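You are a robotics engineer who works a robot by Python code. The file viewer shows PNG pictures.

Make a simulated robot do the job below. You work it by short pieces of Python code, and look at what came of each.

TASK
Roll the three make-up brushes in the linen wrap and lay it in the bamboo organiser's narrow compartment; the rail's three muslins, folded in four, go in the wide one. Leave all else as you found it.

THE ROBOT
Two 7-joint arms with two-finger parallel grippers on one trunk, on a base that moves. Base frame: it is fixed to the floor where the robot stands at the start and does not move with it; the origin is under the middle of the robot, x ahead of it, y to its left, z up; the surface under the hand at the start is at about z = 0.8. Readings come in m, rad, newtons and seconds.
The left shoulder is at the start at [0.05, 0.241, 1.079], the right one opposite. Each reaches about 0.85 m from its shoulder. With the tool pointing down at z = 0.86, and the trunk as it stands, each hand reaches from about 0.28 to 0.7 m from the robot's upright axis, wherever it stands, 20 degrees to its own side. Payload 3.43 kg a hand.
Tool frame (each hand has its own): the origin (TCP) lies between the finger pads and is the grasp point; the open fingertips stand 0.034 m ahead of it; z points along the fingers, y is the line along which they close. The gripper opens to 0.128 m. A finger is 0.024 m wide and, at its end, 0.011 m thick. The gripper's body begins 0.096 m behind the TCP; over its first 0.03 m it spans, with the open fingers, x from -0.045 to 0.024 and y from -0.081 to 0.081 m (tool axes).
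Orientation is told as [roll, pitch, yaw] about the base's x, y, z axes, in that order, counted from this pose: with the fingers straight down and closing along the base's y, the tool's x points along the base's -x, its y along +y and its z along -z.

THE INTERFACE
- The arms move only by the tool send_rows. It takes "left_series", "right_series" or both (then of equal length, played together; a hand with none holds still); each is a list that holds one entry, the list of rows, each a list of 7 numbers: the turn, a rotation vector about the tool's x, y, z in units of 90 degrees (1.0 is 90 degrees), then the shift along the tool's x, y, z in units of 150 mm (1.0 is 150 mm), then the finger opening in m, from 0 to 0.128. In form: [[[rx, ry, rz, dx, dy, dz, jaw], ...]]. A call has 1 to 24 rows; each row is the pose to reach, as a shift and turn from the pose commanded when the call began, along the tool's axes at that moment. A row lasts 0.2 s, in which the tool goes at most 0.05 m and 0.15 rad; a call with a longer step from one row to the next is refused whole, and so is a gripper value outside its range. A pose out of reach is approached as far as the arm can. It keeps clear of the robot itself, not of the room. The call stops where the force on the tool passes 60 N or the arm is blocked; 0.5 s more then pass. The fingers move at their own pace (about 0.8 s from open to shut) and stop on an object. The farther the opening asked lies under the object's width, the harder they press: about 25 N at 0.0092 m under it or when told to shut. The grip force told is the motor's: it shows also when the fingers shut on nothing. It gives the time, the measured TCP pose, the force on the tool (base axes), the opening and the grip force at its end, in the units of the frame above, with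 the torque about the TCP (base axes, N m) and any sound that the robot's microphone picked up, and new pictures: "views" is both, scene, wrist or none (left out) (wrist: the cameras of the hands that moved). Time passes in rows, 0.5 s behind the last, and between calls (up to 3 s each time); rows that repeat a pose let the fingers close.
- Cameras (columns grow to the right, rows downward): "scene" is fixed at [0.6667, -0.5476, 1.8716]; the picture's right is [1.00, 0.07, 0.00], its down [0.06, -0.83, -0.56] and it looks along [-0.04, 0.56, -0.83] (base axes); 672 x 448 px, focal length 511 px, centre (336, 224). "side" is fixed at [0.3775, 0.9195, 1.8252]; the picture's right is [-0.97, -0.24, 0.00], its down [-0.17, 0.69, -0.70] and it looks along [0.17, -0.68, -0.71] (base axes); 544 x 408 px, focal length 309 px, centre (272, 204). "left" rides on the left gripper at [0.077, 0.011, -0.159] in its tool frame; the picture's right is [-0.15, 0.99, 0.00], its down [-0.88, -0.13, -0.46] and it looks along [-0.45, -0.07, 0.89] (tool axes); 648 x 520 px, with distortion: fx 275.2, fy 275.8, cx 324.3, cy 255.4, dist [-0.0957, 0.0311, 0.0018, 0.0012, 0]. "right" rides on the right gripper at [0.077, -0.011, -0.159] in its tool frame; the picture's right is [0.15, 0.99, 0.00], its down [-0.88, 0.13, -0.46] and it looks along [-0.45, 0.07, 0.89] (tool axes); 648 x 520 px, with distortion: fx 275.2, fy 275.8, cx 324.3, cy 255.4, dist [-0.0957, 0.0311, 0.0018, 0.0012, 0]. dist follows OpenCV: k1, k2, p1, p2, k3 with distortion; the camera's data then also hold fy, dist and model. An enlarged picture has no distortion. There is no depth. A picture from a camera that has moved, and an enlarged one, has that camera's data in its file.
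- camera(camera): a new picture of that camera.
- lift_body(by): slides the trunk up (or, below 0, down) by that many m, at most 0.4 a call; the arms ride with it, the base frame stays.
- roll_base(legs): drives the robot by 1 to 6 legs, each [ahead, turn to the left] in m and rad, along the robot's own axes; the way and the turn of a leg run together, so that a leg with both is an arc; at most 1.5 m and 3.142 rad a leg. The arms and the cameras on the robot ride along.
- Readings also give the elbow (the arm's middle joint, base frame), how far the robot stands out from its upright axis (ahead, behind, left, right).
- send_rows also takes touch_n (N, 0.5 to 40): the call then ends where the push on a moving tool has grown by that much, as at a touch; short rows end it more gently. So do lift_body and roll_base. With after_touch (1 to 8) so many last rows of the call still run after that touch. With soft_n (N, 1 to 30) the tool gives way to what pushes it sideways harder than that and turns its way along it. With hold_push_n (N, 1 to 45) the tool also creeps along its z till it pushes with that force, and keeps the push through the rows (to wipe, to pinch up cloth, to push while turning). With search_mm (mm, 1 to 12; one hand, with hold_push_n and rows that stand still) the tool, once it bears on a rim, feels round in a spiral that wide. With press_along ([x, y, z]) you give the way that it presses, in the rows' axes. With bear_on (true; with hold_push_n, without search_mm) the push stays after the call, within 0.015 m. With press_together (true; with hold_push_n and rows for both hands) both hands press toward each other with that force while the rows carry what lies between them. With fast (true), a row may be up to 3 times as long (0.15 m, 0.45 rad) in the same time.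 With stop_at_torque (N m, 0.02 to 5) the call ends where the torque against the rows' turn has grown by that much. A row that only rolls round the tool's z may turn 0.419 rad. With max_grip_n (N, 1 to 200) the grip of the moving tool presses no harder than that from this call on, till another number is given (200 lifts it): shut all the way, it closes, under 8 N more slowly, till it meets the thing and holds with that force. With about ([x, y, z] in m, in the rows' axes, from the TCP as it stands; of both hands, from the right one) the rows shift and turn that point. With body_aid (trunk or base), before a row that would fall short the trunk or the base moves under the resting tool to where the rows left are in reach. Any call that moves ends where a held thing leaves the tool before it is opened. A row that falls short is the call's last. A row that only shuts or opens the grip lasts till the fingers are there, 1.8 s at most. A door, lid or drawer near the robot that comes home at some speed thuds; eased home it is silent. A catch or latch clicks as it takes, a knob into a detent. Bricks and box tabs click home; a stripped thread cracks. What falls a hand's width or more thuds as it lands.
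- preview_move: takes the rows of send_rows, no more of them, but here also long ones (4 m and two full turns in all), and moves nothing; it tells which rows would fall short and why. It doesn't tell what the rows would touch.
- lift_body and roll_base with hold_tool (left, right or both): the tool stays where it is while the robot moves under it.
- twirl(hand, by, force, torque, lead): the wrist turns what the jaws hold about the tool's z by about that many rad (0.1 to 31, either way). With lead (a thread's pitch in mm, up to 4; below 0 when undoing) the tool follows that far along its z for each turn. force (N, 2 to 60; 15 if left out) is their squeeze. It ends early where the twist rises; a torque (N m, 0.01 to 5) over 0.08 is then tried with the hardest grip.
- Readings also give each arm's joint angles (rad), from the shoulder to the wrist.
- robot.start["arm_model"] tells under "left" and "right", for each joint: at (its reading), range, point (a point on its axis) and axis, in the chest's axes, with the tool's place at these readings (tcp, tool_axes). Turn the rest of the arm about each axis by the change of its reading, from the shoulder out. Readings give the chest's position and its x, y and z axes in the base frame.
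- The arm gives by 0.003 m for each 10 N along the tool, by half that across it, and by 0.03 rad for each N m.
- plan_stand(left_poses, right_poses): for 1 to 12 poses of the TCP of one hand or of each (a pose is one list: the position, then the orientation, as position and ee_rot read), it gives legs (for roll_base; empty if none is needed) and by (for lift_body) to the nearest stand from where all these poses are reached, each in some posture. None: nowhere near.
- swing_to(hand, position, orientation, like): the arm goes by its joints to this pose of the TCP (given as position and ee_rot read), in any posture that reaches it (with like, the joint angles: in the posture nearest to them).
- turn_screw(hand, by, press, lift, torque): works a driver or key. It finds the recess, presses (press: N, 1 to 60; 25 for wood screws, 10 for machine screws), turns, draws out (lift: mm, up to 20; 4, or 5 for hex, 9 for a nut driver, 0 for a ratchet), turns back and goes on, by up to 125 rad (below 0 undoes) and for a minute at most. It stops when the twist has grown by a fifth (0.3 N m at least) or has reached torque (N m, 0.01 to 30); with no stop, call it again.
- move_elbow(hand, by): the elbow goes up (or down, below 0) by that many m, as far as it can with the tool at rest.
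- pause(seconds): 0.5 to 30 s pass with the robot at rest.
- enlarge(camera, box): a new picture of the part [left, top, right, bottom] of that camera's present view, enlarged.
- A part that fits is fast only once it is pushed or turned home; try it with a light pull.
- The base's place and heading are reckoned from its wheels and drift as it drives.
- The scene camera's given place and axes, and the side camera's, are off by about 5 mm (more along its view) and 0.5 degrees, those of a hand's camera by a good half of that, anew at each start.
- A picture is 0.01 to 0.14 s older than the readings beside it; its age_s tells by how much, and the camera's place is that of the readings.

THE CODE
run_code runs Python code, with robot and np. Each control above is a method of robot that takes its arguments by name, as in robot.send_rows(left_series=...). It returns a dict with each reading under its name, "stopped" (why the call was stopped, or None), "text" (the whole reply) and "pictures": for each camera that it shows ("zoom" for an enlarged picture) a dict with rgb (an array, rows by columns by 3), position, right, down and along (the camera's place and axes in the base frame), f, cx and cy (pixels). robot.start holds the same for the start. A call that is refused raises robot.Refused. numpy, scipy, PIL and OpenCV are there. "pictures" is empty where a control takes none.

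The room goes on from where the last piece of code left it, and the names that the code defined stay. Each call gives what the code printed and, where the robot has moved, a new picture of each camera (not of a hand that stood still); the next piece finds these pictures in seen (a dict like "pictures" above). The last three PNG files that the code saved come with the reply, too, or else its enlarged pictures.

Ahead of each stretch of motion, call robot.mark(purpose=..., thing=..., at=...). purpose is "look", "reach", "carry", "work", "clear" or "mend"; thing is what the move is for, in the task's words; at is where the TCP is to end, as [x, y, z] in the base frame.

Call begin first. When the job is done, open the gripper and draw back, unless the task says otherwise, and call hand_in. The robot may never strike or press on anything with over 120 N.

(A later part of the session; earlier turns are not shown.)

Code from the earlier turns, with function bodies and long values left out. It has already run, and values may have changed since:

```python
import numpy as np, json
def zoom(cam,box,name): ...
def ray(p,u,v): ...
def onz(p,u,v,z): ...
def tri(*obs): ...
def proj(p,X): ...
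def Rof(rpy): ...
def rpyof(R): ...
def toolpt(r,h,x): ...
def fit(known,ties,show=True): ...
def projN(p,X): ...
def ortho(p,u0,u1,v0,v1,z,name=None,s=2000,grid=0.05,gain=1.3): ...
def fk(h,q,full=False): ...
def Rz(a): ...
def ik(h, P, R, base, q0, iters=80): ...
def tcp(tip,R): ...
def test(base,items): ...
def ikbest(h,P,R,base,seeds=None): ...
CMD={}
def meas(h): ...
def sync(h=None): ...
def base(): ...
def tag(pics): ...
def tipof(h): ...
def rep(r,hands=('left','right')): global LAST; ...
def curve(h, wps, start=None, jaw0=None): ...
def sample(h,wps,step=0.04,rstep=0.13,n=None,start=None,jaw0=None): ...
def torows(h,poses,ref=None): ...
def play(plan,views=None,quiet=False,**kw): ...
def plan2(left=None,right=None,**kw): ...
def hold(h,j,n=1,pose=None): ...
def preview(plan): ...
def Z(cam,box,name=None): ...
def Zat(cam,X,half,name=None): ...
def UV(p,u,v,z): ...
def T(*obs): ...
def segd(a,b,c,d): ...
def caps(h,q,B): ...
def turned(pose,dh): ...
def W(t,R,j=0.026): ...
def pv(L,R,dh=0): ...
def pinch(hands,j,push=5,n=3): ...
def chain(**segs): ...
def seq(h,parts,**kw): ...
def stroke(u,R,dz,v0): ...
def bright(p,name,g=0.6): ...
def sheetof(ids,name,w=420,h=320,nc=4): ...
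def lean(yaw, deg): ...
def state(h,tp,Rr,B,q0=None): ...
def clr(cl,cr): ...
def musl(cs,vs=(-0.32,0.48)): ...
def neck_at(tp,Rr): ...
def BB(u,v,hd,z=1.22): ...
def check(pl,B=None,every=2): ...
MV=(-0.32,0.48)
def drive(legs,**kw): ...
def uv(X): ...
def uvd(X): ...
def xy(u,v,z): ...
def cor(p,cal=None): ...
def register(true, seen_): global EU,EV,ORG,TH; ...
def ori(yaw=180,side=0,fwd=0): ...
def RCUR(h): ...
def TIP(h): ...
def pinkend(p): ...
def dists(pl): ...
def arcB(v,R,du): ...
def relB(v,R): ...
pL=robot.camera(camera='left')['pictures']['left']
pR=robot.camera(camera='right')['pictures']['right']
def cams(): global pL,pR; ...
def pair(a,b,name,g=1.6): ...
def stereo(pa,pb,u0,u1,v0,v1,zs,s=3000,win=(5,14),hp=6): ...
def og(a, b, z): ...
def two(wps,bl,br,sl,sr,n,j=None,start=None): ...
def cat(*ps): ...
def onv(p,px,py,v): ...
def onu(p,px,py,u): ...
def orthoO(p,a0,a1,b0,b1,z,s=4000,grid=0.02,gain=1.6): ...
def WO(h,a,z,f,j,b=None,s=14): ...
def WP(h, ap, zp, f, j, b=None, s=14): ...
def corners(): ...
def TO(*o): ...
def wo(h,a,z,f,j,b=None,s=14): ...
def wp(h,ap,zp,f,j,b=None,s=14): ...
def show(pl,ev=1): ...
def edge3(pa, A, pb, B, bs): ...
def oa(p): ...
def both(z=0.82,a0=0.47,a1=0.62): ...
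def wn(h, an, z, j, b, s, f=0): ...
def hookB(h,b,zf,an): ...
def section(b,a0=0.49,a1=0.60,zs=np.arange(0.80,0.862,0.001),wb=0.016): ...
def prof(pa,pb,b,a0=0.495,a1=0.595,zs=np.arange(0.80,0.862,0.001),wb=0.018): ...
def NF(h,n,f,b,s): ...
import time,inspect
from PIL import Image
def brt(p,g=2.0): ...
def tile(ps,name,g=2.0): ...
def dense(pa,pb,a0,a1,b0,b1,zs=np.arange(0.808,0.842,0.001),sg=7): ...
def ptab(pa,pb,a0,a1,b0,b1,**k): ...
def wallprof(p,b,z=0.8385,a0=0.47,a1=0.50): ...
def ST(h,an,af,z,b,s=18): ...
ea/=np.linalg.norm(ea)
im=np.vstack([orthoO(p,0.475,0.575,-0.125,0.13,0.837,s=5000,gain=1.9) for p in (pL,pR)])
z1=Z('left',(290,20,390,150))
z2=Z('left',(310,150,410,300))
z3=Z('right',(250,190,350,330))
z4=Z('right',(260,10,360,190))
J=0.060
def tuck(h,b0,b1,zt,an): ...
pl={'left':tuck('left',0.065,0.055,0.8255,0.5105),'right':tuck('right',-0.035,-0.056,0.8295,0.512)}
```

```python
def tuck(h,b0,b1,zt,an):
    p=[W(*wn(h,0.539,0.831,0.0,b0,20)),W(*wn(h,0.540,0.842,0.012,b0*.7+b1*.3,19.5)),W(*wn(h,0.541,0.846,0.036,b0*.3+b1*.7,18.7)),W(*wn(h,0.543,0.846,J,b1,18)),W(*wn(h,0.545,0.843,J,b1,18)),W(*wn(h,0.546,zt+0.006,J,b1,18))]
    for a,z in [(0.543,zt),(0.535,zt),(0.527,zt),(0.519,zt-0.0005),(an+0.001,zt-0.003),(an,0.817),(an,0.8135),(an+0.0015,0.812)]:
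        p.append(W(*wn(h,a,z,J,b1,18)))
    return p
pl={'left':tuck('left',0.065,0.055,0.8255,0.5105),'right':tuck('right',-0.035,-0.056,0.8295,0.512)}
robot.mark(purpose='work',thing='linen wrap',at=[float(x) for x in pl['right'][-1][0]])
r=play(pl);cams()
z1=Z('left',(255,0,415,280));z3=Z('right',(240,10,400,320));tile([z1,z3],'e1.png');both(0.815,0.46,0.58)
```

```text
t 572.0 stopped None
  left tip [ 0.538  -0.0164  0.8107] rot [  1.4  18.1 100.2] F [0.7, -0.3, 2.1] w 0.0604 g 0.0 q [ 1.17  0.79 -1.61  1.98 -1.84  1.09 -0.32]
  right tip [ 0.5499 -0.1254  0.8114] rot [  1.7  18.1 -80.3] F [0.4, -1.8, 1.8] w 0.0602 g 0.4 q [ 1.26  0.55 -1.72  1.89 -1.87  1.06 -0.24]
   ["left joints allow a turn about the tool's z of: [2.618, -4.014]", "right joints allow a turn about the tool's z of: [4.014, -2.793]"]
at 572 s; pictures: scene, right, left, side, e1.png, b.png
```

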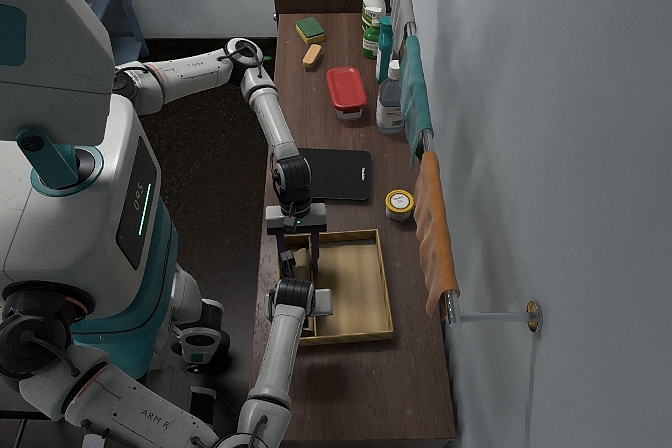

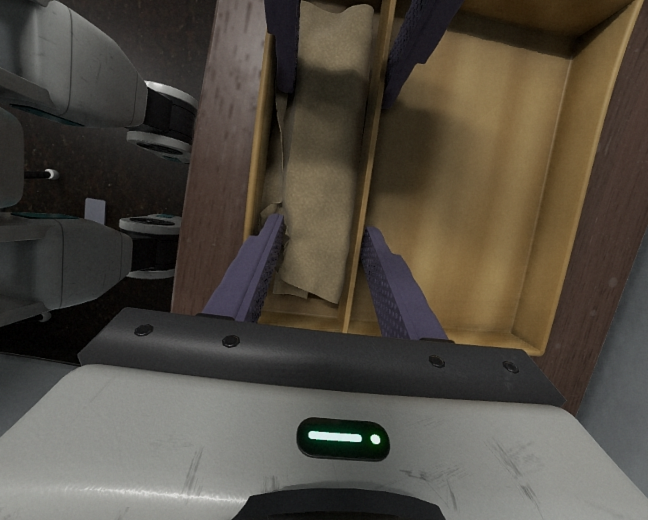

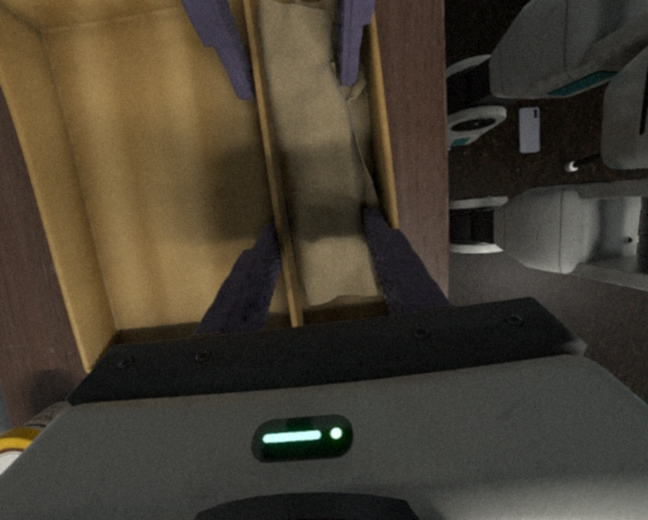

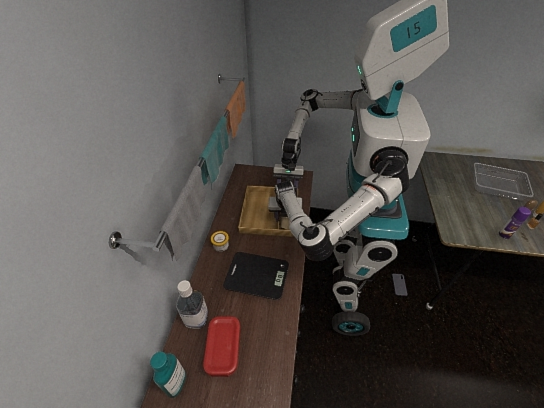

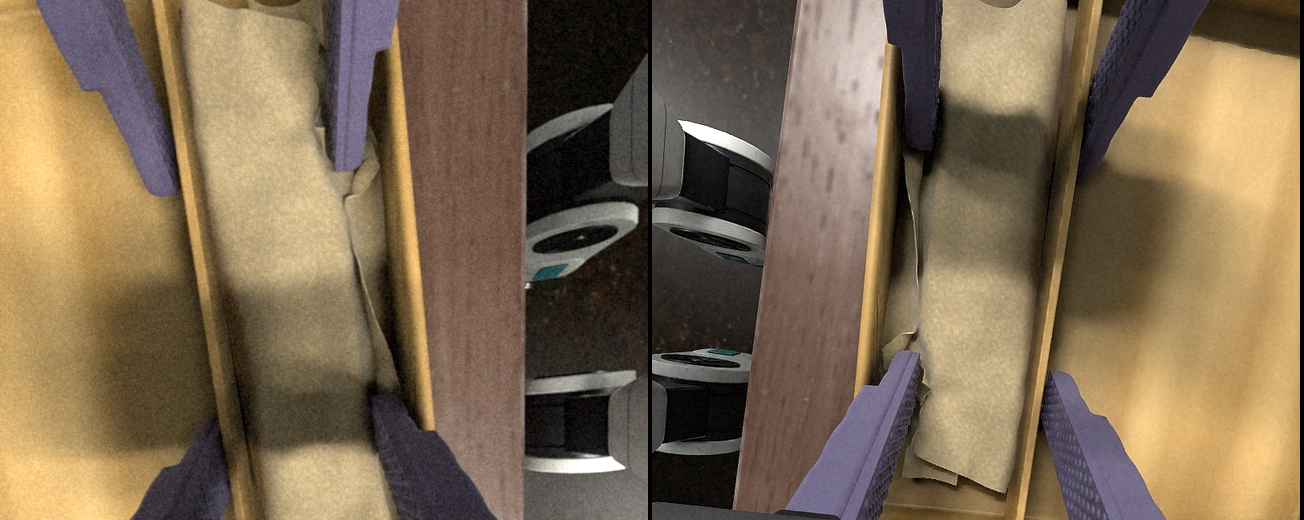

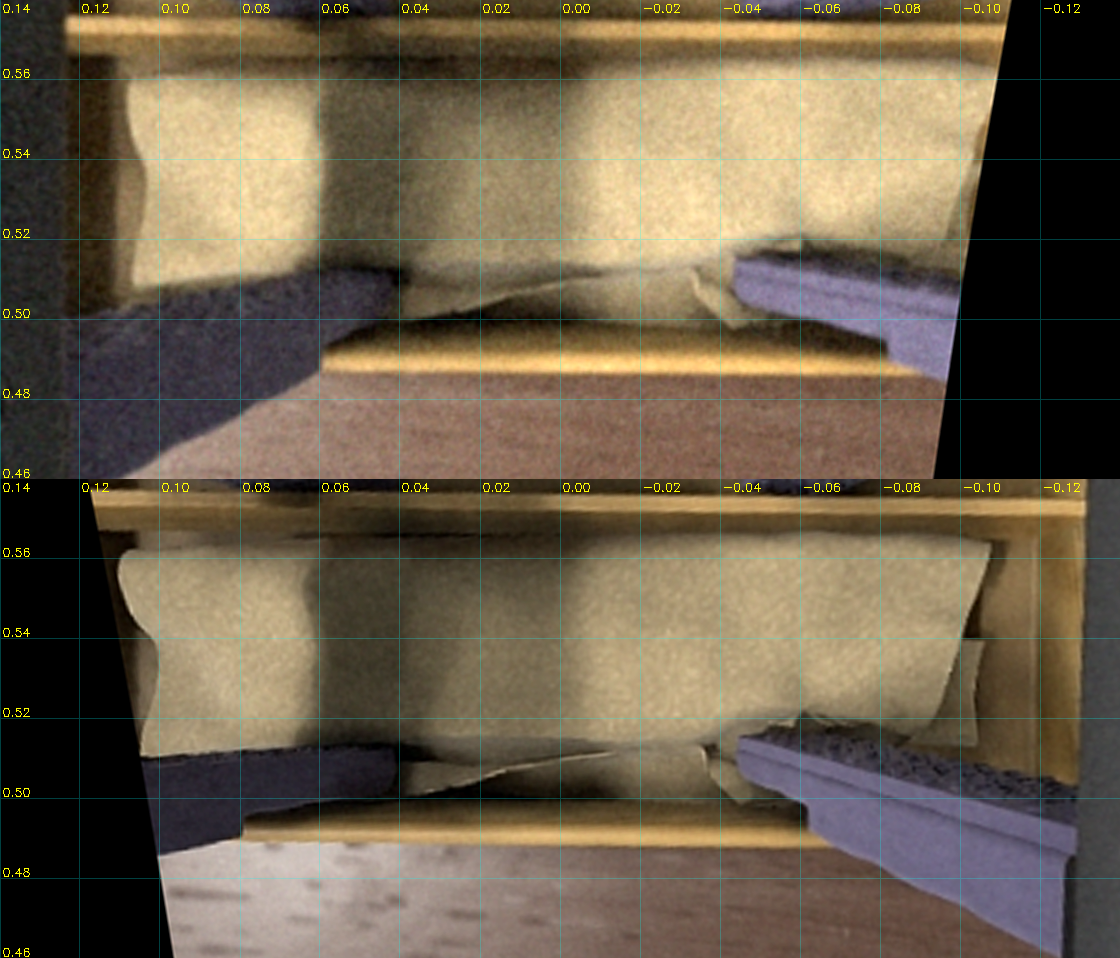

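```python
z3=Z('right',(265,265,355,325));z1=Z('left',(255,0,345,60));z4=Z('right',(290,0,385,60));z2=Z('left',(295,265,400,325))
tile([z1,z3],'e1.png',2.4);tile([z2,z4],'e2.png',2.4)
Image.fromarray(robot.start['pictures']['scene']['rgb']).save('s0.png')
```

```text
at 572 s; pictures: e1.png, e2.png, s0.png
```

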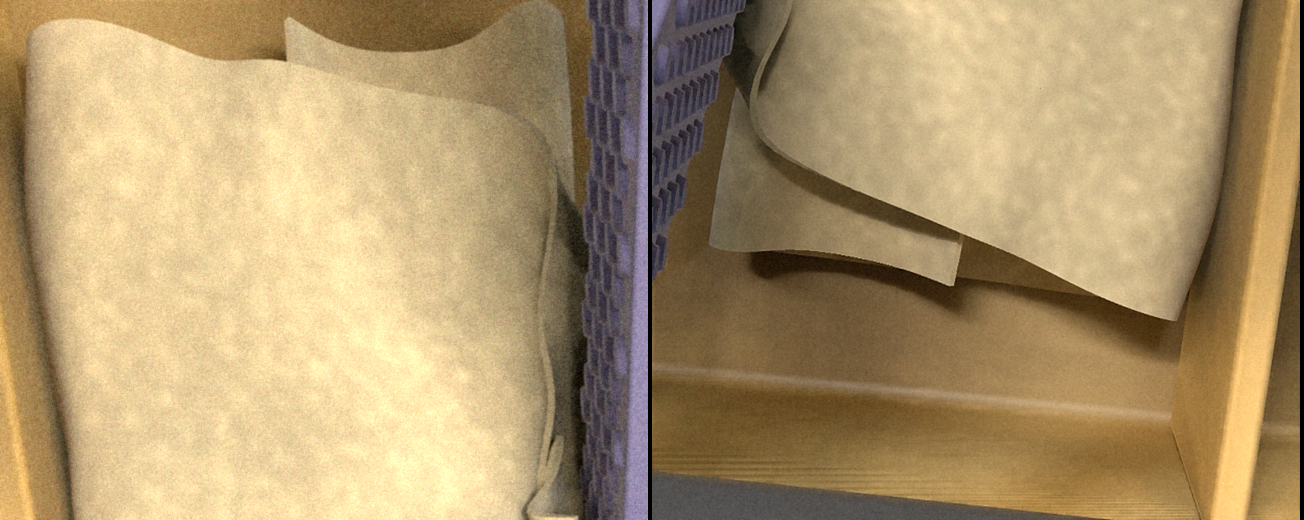

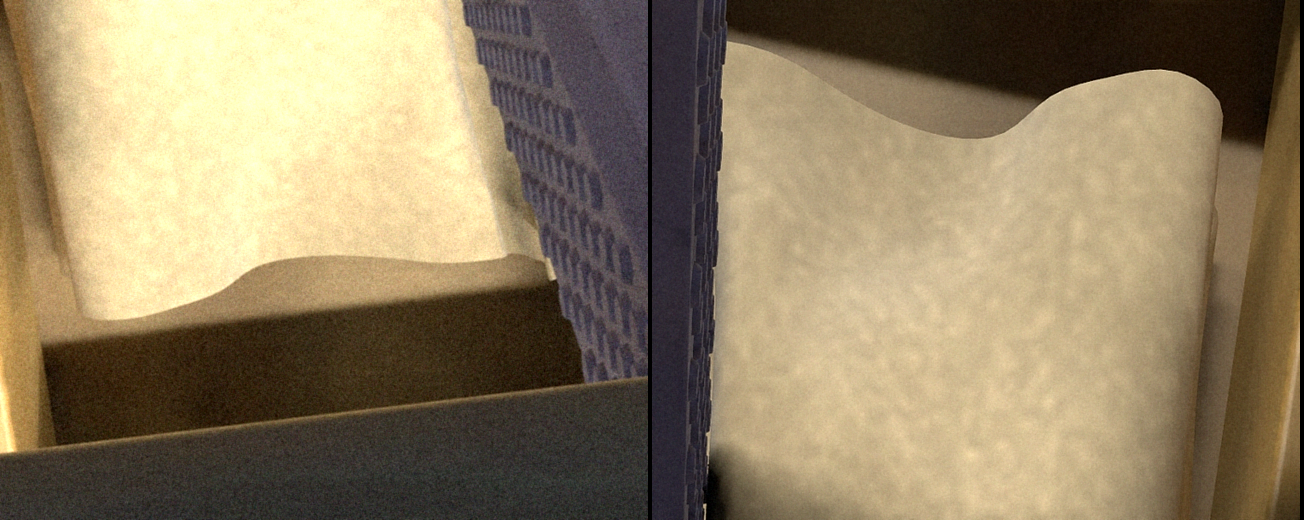

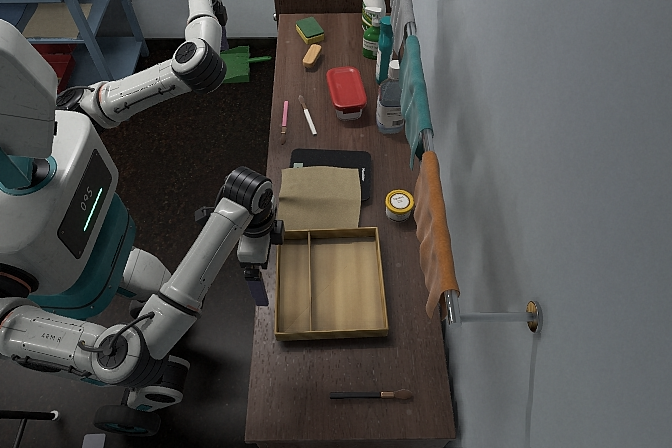

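```python
pl={'left':[W(*ST('left',a,0.5705,0.812,0.055)) for a in (0.516,0.520,0.524,0.526,0.526)],'right':[W(*ST('right',a,0.5705,0.8125,-0.056)) for a in (0.515,0.517,0.519,0.5205,0.5205)]}
robot.mark(purpose='work',thing='linen wrap',at=[float(x) for x in pl['right'][-1][0]])
r=play(pl,max_grip_n=5);cams()
z1=Z('left',(255,0,415,320));z3=Z('right',(240,0,400,330));tile([z1,z3],'e1.png');both(0.82,0.46,0.58)
```

```text
t 573.7 stopped None
  left tip [ 0.5446 -0.0157  0.8109] rot [  1.5  18.3 100.2] F [0.9, -2.3, 0.7] w 0.0491 g 5.8 q [ 1.17  0.78 -1.61  1.96 -1.82  1.09 -0.35]
  right tip [ 0.5518 -0.1255  0.8113] rot [  1.6  18.1 -80.3] F [-1.4, -1.5, 0.9] w 0.051 g 1.0 q [ 1.26  0.55 -1.72  1.88 -1.87  1.05 -0.25]
   ["left joints allow a turn about the tool's z of: [2.618, -3.491]", "right joints allow a turn about the tool's z of: [4.014, -2.793]"]
at 576 s; pictures: scene, right, left, side, e1.png, b.png
```

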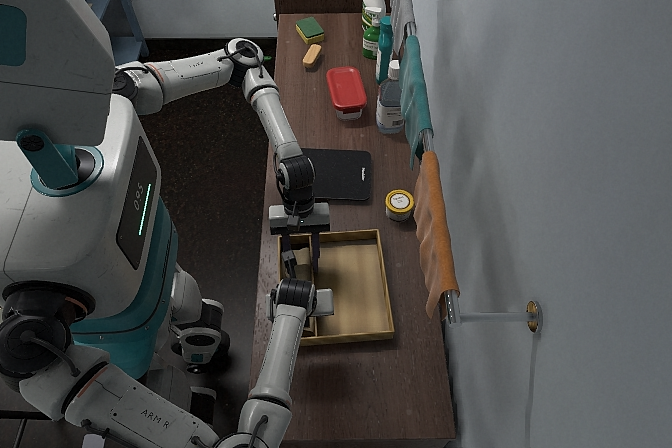

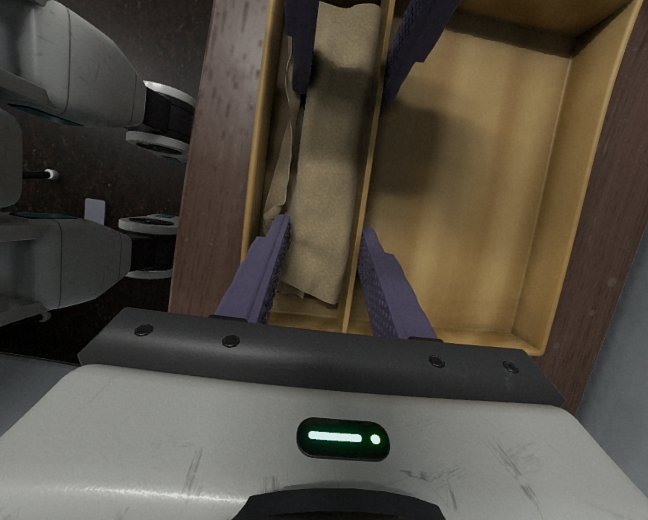

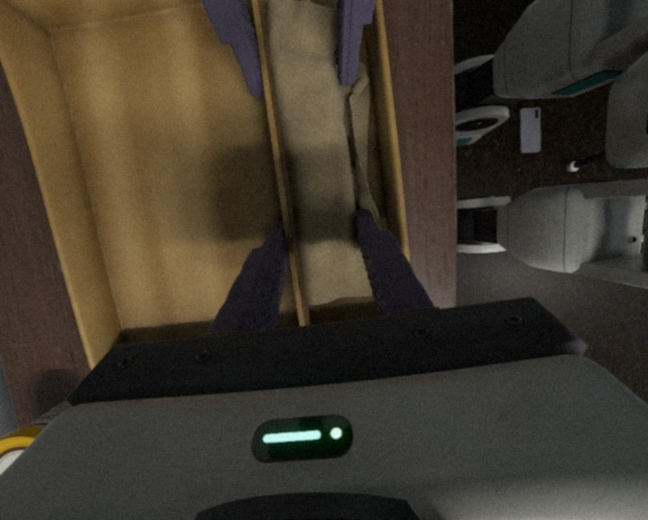

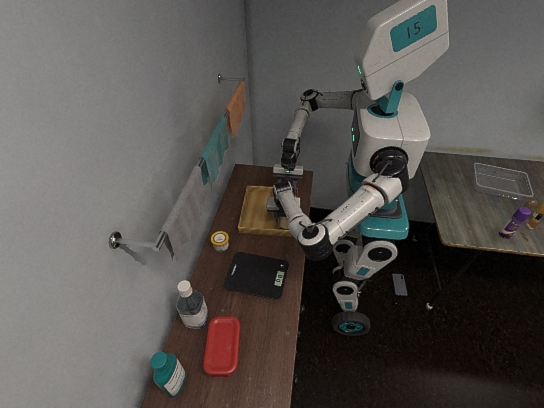

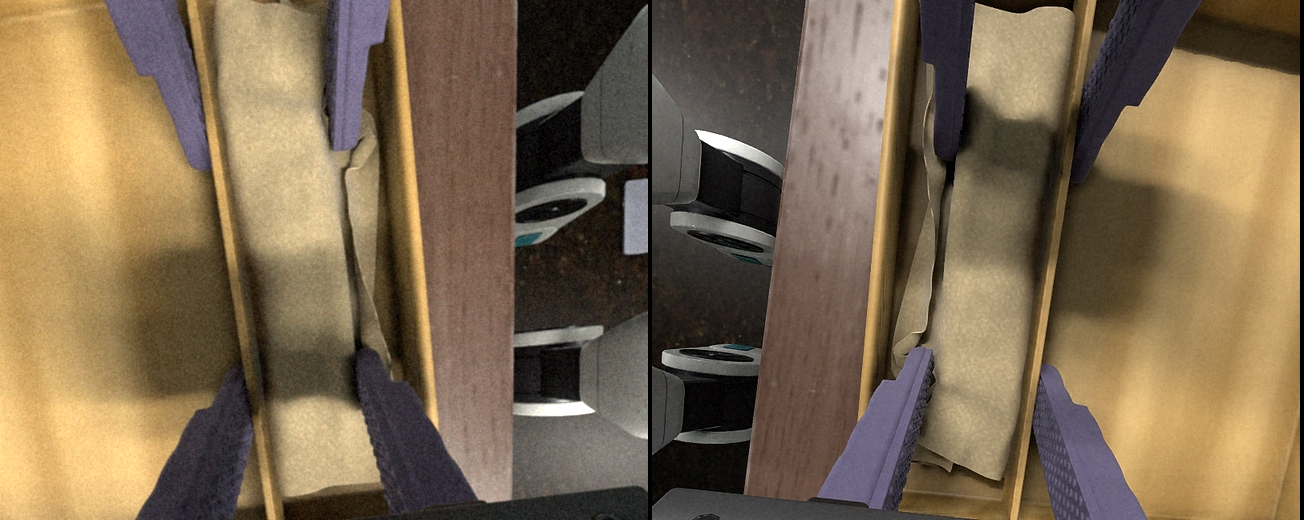

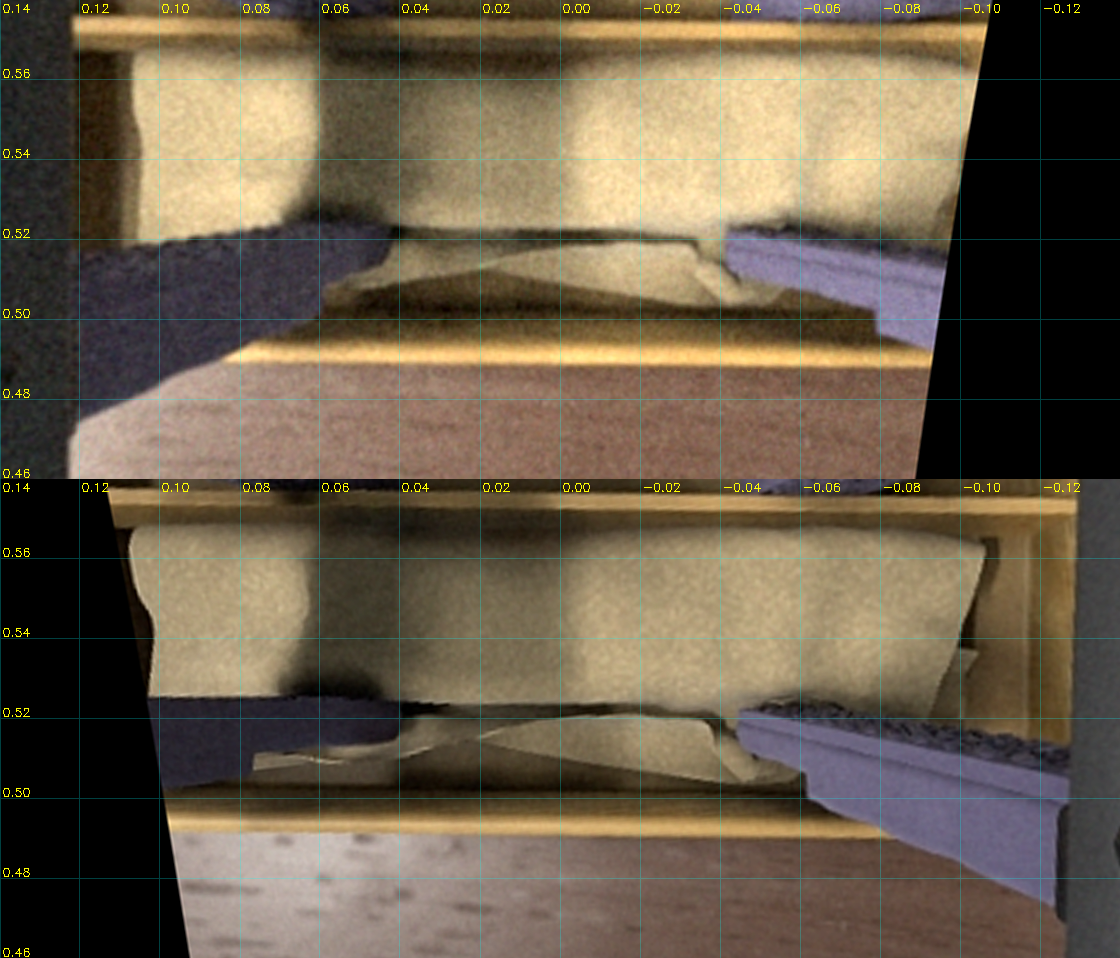

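```python
pl={'left':[W(*ST('left',0.519,0.574,0.8125,0.055))]*2+[W(*ST('left',0.5185,0.5745,z,0.055+k)) for z,k in ((0.820,0.002),(0.833,0.005),(0.848,0.009),(0.856,0.011))],
    'right':[W(*ST('right',0.517,0.574,0.813,-0.056))]*2+[W(*ST('right',0.5165,0.5745,z,-0.056+k)) for z,k in ((0.820,0.0),(0.833,0.002),(0.848,0.006),(0.856,0.008))]}
robot.mark(purpose='clear',thing='linen wrap',at=[float(x) for x in pl['right'][-1][0]])
r=play(pl,max_grip_n=200);cams()
z1=Z('left',(255,0,415,280));z3=Z('right',(240,20,400,310));tile([z1,z3],'e1.png');both(0.815,0.46,0.58)
```

```text
t 578.3 stopped None
  left tip [ 0.5417 -0.005   0.8551] rot [  1.5  18.2 100.3] F [0.8, -0.9, 1.5] w 0.055 g 0.0 q [ 1.26  0.84 -1.58  2.04 -1.74  1.15 -0.33]
  right tip [ 0.5518 -0.1181  0.8548] rot [  1.9  18.1 -80. ] F [0.6, -0.8, -1.6] w 0.0578 g 0.1 q [ 1.35  0.55 -1.68  1.93 -1.79  1.11 -0.21]
   ["left joints allow a turn about the tool's z of: [2.618, -3.316]", "right joints allow a turn about the tool's z of: [3.316, -2.793]"]
at 578 s; pictures: scene, right, left, side, e1.png, b.png
```

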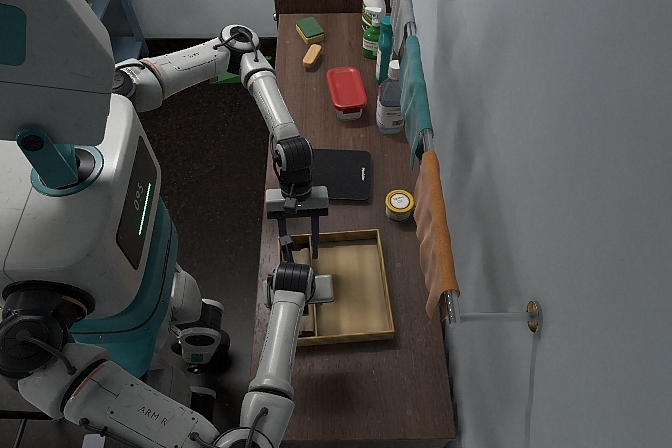

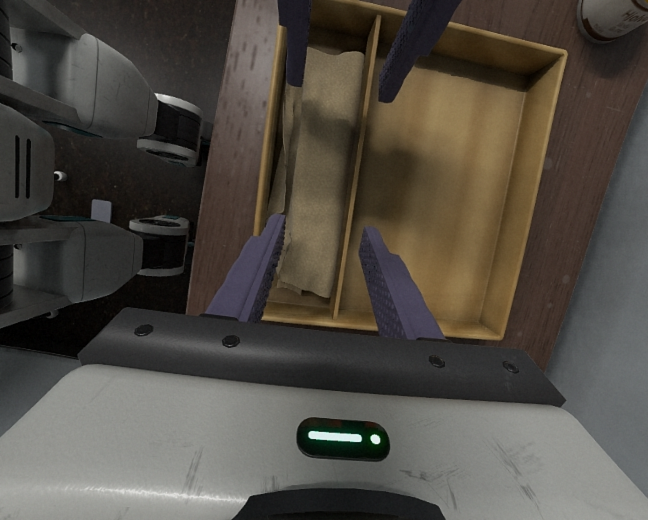

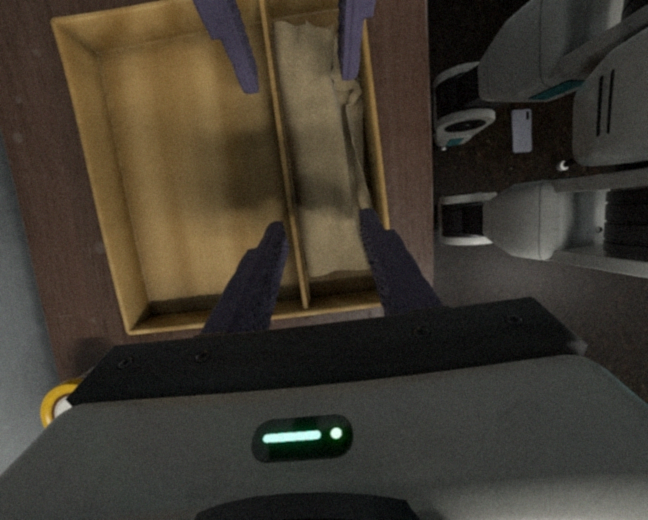

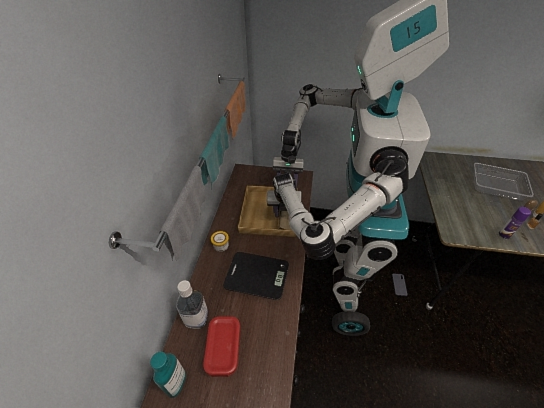

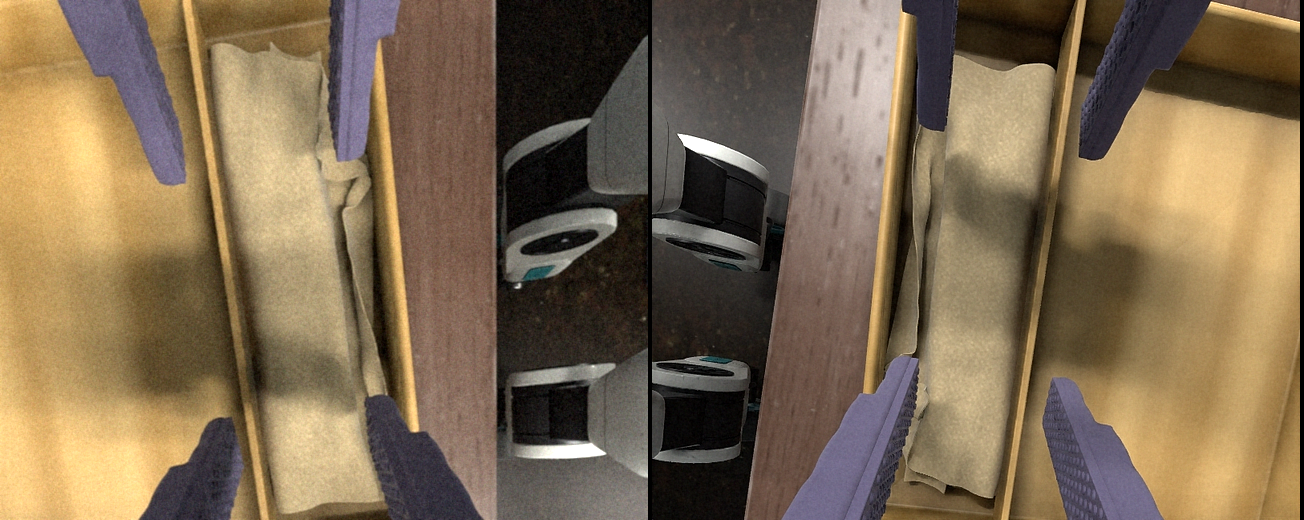

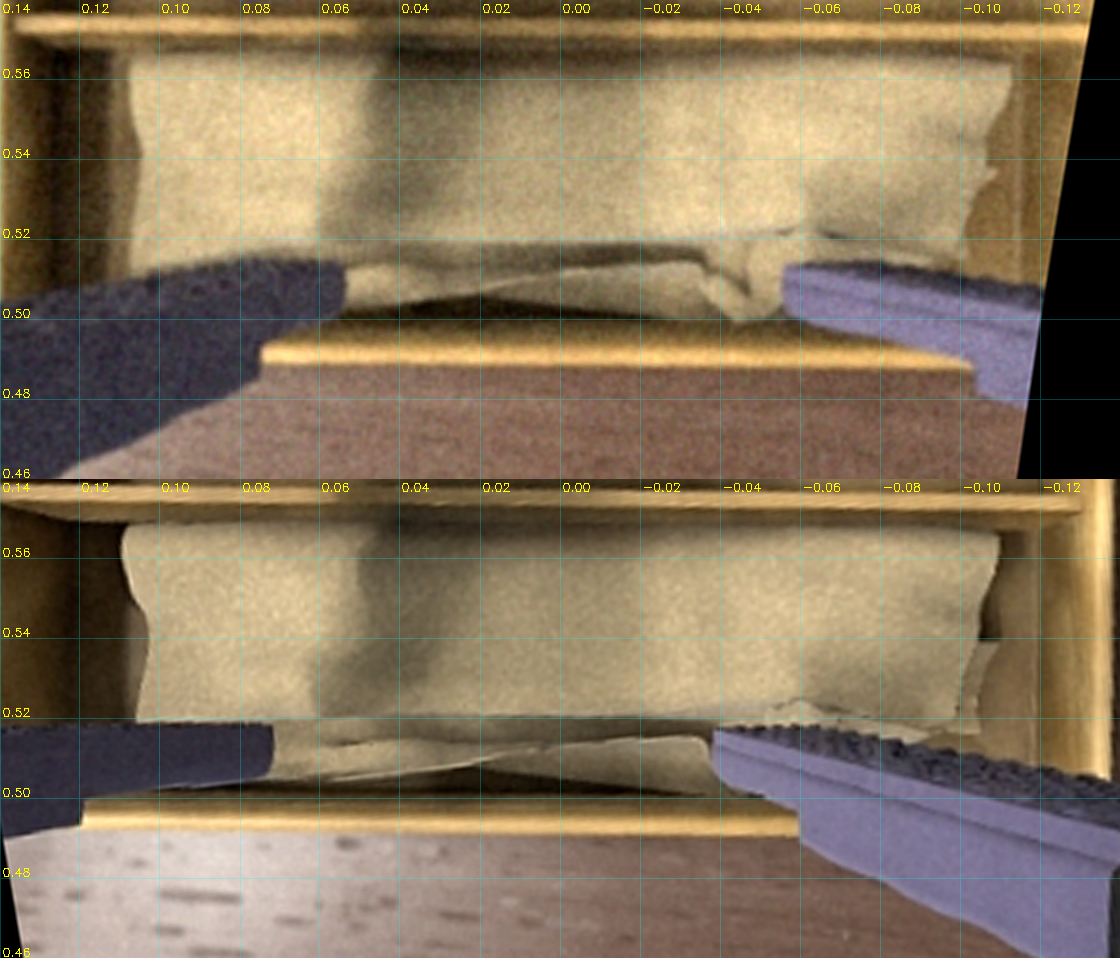

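```python
print('kink',TO((z1,343,208),(z3,263,352)))
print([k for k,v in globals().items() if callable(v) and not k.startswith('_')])
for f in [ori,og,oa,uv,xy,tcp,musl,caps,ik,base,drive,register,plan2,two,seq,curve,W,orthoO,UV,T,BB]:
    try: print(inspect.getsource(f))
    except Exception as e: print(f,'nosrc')
print(MV)
Z('scene',(380,0,500,340),'s.png');Z('side',(100,60,270,270),'s2.png');
```

```text
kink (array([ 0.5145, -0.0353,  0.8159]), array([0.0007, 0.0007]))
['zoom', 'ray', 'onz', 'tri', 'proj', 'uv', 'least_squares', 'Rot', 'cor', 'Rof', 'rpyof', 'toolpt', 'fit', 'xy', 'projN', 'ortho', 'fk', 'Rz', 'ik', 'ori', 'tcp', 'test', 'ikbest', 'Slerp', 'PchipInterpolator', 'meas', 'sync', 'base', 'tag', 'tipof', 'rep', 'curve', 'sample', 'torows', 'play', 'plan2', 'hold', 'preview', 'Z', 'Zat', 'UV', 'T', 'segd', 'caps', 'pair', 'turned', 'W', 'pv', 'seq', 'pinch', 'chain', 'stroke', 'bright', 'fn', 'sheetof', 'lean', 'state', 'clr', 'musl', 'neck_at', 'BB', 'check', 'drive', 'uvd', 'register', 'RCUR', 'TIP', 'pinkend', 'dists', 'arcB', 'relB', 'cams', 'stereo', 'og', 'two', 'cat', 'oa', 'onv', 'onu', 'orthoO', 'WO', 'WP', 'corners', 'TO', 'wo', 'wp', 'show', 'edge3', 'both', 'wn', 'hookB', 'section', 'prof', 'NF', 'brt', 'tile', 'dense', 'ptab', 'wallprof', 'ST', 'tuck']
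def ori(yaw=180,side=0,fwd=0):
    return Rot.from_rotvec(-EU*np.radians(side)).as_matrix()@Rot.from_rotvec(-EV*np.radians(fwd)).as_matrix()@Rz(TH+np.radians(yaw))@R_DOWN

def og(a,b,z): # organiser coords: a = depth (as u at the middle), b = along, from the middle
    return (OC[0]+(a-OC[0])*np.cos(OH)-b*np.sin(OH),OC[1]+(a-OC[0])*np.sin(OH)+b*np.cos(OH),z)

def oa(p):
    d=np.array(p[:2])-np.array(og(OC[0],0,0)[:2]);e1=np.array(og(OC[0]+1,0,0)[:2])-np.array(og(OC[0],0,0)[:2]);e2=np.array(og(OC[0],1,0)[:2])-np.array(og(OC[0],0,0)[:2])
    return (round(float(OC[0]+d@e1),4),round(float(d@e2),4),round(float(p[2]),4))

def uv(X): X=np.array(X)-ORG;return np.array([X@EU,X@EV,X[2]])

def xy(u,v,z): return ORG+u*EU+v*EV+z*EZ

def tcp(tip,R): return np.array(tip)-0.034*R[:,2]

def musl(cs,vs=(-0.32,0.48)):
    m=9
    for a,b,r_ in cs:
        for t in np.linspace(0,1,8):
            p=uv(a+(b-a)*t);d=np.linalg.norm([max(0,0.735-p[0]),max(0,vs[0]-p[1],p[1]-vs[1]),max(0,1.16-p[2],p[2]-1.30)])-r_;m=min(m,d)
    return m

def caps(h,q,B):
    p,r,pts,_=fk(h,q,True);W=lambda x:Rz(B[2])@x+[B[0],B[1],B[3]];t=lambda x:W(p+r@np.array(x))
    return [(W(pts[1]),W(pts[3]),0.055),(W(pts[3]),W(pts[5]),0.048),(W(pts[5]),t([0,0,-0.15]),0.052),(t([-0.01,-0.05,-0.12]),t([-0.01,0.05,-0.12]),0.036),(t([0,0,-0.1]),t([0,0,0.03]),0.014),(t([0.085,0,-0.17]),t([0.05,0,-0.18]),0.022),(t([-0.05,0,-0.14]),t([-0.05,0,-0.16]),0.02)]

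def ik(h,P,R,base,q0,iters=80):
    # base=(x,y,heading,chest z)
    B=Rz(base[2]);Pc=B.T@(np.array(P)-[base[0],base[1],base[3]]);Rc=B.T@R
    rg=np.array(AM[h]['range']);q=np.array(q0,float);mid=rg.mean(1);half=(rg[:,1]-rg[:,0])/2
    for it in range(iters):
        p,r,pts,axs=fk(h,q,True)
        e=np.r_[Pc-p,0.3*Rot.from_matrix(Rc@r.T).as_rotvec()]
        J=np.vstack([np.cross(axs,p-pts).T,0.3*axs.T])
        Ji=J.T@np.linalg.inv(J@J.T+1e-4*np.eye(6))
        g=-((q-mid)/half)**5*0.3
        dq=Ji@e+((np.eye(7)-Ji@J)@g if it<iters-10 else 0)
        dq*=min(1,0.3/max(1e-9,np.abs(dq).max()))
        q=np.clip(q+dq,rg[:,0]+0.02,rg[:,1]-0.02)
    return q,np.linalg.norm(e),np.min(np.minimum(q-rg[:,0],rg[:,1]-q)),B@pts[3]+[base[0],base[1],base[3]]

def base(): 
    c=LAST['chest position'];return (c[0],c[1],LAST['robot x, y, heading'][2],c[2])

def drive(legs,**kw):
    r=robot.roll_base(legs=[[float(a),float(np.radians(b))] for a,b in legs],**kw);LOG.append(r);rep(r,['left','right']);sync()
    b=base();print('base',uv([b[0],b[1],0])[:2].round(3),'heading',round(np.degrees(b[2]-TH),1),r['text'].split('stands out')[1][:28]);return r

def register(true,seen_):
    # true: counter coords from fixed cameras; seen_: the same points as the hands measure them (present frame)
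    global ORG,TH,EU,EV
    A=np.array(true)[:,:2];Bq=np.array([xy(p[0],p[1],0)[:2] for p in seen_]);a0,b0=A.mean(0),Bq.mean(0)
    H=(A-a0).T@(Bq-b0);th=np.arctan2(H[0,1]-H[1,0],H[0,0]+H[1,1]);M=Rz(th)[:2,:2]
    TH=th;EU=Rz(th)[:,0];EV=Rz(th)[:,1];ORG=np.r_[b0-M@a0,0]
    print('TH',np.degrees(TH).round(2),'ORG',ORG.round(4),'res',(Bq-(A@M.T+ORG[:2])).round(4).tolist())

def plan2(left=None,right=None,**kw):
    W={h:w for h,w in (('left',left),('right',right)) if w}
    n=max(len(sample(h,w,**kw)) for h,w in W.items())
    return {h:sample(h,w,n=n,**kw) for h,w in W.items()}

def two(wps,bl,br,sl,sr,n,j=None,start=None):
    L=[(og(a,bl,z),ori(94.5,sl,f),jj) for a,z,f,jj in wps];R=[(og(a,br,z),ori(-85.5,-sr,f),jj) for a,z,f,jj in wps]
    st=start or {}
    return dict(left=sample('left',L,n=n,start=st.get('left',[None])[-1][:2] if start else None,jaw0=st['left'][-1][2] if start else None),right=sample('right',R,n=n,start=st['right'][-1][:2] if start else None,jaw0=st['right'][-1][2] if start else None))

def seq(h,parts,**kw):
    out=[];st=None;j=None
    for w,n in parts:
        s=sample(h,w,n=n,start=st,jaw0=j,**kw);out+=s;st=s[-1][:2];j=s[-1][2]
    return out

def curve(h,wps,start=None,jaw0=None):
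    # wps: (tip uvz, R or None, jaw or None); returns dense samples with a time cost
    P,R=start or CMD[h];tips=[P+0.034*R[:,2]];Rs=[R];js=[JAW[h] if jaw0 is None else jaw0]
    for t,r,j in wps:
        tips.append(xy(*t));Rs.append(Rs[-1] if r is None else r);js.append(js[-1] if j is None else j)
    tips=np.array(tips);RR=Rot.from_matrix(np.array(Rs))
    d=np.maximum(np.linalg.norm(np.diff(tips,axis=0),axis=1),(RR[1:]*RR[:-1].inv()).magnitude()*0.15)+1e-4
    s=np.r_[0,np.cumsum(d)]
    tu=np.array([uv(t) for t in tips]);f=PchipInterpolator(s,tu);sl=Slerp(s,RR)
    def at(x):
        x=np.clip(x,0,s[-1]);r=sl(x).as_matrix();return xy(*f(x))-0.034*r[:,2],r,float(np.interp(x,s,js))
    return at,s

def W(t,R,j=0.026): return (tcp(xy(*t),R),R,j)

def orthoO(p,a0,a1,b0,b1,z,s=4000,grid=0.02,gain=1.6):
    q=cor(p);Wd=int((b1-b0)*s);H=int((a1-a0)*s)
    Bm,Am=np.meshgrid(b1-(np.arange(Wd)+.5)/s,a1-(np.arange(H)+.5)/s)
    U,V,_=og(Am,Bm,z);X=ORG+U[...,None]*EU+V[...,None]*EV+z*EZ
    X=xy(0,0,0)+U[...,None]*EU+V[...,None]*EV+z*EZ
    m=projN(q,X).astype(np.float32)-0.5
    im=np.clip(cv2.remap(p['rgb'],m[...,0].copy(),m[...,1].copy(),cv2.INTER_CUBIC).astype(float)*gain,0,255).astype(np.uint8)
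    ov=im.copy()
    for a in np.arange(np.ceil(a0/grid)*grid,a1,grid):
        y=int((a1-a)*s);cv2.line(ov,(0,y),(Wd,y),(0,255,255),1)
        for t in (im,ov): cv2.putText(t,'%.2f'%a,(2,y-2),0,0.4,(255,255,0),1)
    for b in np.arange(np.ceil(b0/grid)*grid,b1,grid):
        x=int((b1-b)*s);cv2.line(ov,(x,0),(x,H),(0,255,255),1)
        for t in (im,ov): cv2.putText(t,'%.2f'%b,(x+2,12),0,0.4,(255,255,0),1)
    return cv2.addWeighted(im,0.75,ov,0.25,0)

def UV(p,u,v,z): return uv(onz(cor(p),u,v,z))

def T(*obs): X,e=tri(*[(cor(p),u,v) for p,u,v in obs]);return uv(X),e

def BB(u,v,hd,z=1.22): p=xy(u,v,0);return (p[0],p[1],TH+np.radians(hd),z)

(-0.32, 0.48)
at 578 s; pictures: s.png, s2.png
```

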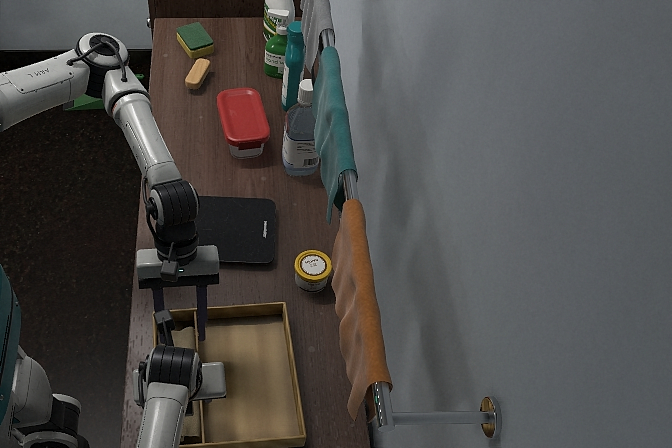

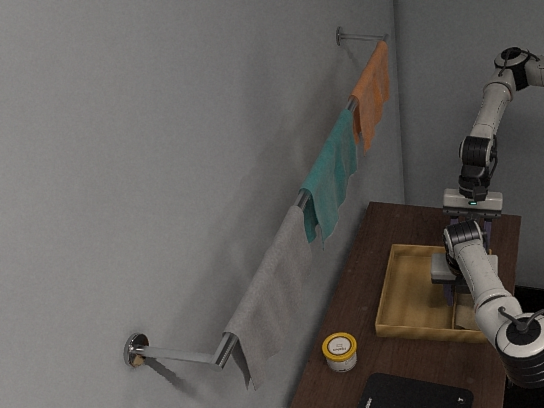

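```python
s1=Z('side',(140,215,200,275));s2=Z('side',(180,140,240,200));s3=Z('side',(205,80,265,145))
tile([s1,s2,s3],'e1.png',1.8)
c1=Z('scene',(405,260,480,335));c2=Z('scene',(395,105,465,180));c3=Z('scene',(380,0,445,65))
tile([c1,c2,c3],'e2.png',1.8)
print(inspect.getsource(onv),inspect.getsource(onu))
```

```text
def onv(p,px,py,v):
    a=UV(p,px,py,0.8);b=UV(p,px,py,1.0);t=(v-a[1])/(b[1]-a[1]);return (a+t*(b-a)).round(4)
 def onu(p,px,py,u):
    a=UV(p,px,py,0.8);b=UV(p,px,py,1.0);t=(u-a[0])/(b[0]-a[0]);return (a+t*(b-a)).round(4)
at 578 s; pictures: e1.png
```

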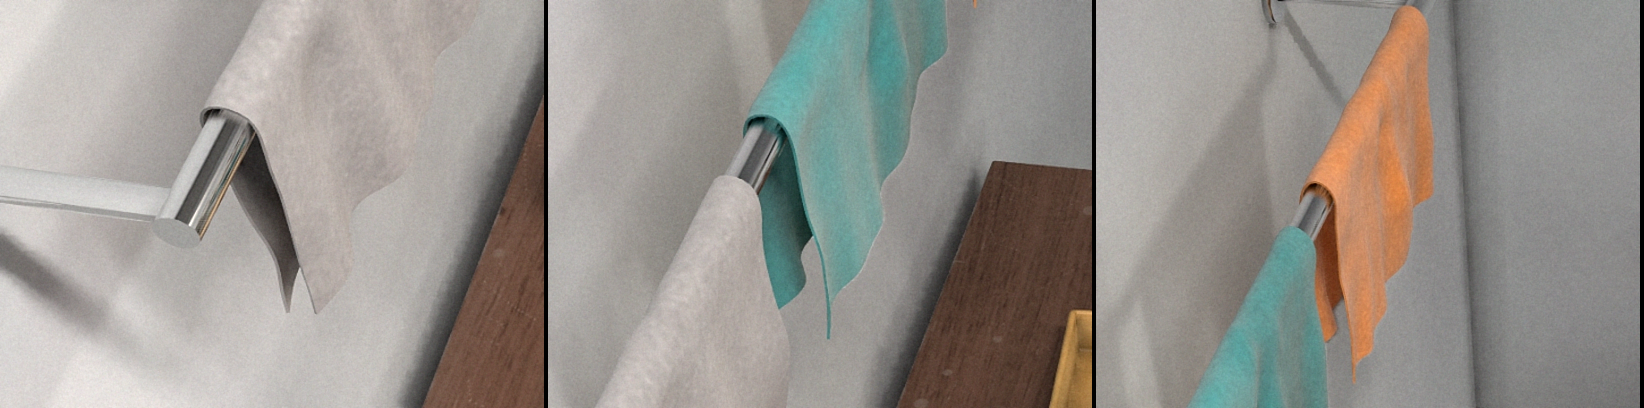

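```python
print('grey front',onv(s1,315,314,0.476),'back',onv(s1,288,313,0.476),'top',onv(s1,222,107,0.476))
print('teal front',onv(s2,829-548,338,0.201),'back',onv(s2,779-548,310,0.201),'top',onv(s2,765-548,114,0.201))
print('orange front',onv(s3,1355-1096,381,-0.080),'back',onv(s3,1329-1096,345,-0.080),'top',onv(s3,1315-1096,182,-0.080))
tile([c1,c2],'e2.png',1.8)
```

```text
grey front [0.7671 0.476  1.1657] back [0.7781 0.476  1.164 ] top [0.7714 0.476  1.2857]
teal front [0.757  0.201  1.1634] back [0.7787 0.201  1.178 ] top [0.766  0.201  1.2908]
orange front [ 0.756  -0.08    1.1603] back [ 0.7696 -0.08    1.1844] top [ 0.7663 -0.08    1.2904]
at 578 s; pictures: e2.png
```

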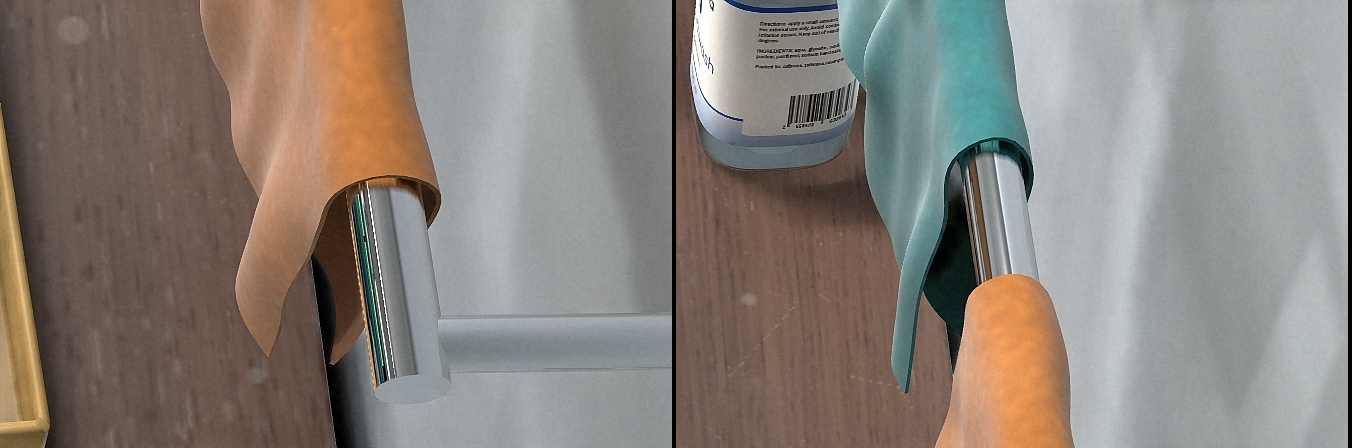

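```python
print('orange right front',T((c1,270,357),(s3,336,196)),onv(c1,270,357,-0.313),'back',onv(c1,333,365,-0.313),'top',onv(c1,385,176,-0.313))
print('teal right front',T((c2,906-676,393),(s2,946-548,55)),onv(c2,230,393,-0.033),'top',onv(c2,1000-676,138,-0.033))
c4=Z('scene',(400,135,475,335));s4=Z('side',(215,75,260,155));tile([c4,s4],'e2.png',1.8)
print(uv(c1['position']),uv(s1['position']))
```

```text
orange right front (array([ 0.758 , -0.3007,  1.1638]), [0.0023, 0.0023]) [ 0.7542 -0.313   1.1939] back [ 0.7701 -0.313   1.1885] top [ 0.7641 -0.313   1.2891]
teal right front (array([ 0.758 , -0.0192,  1.169 ]), [0.0013, 0.0013]) [ 0.7558 -0.033   1.1862] top [ 0.768 -0.033  1.29 ]
[ 0.6112 -0.6058  1.8716] [0.4615 0.882  1.8252]
at 578 s; pictures: e2.png
```

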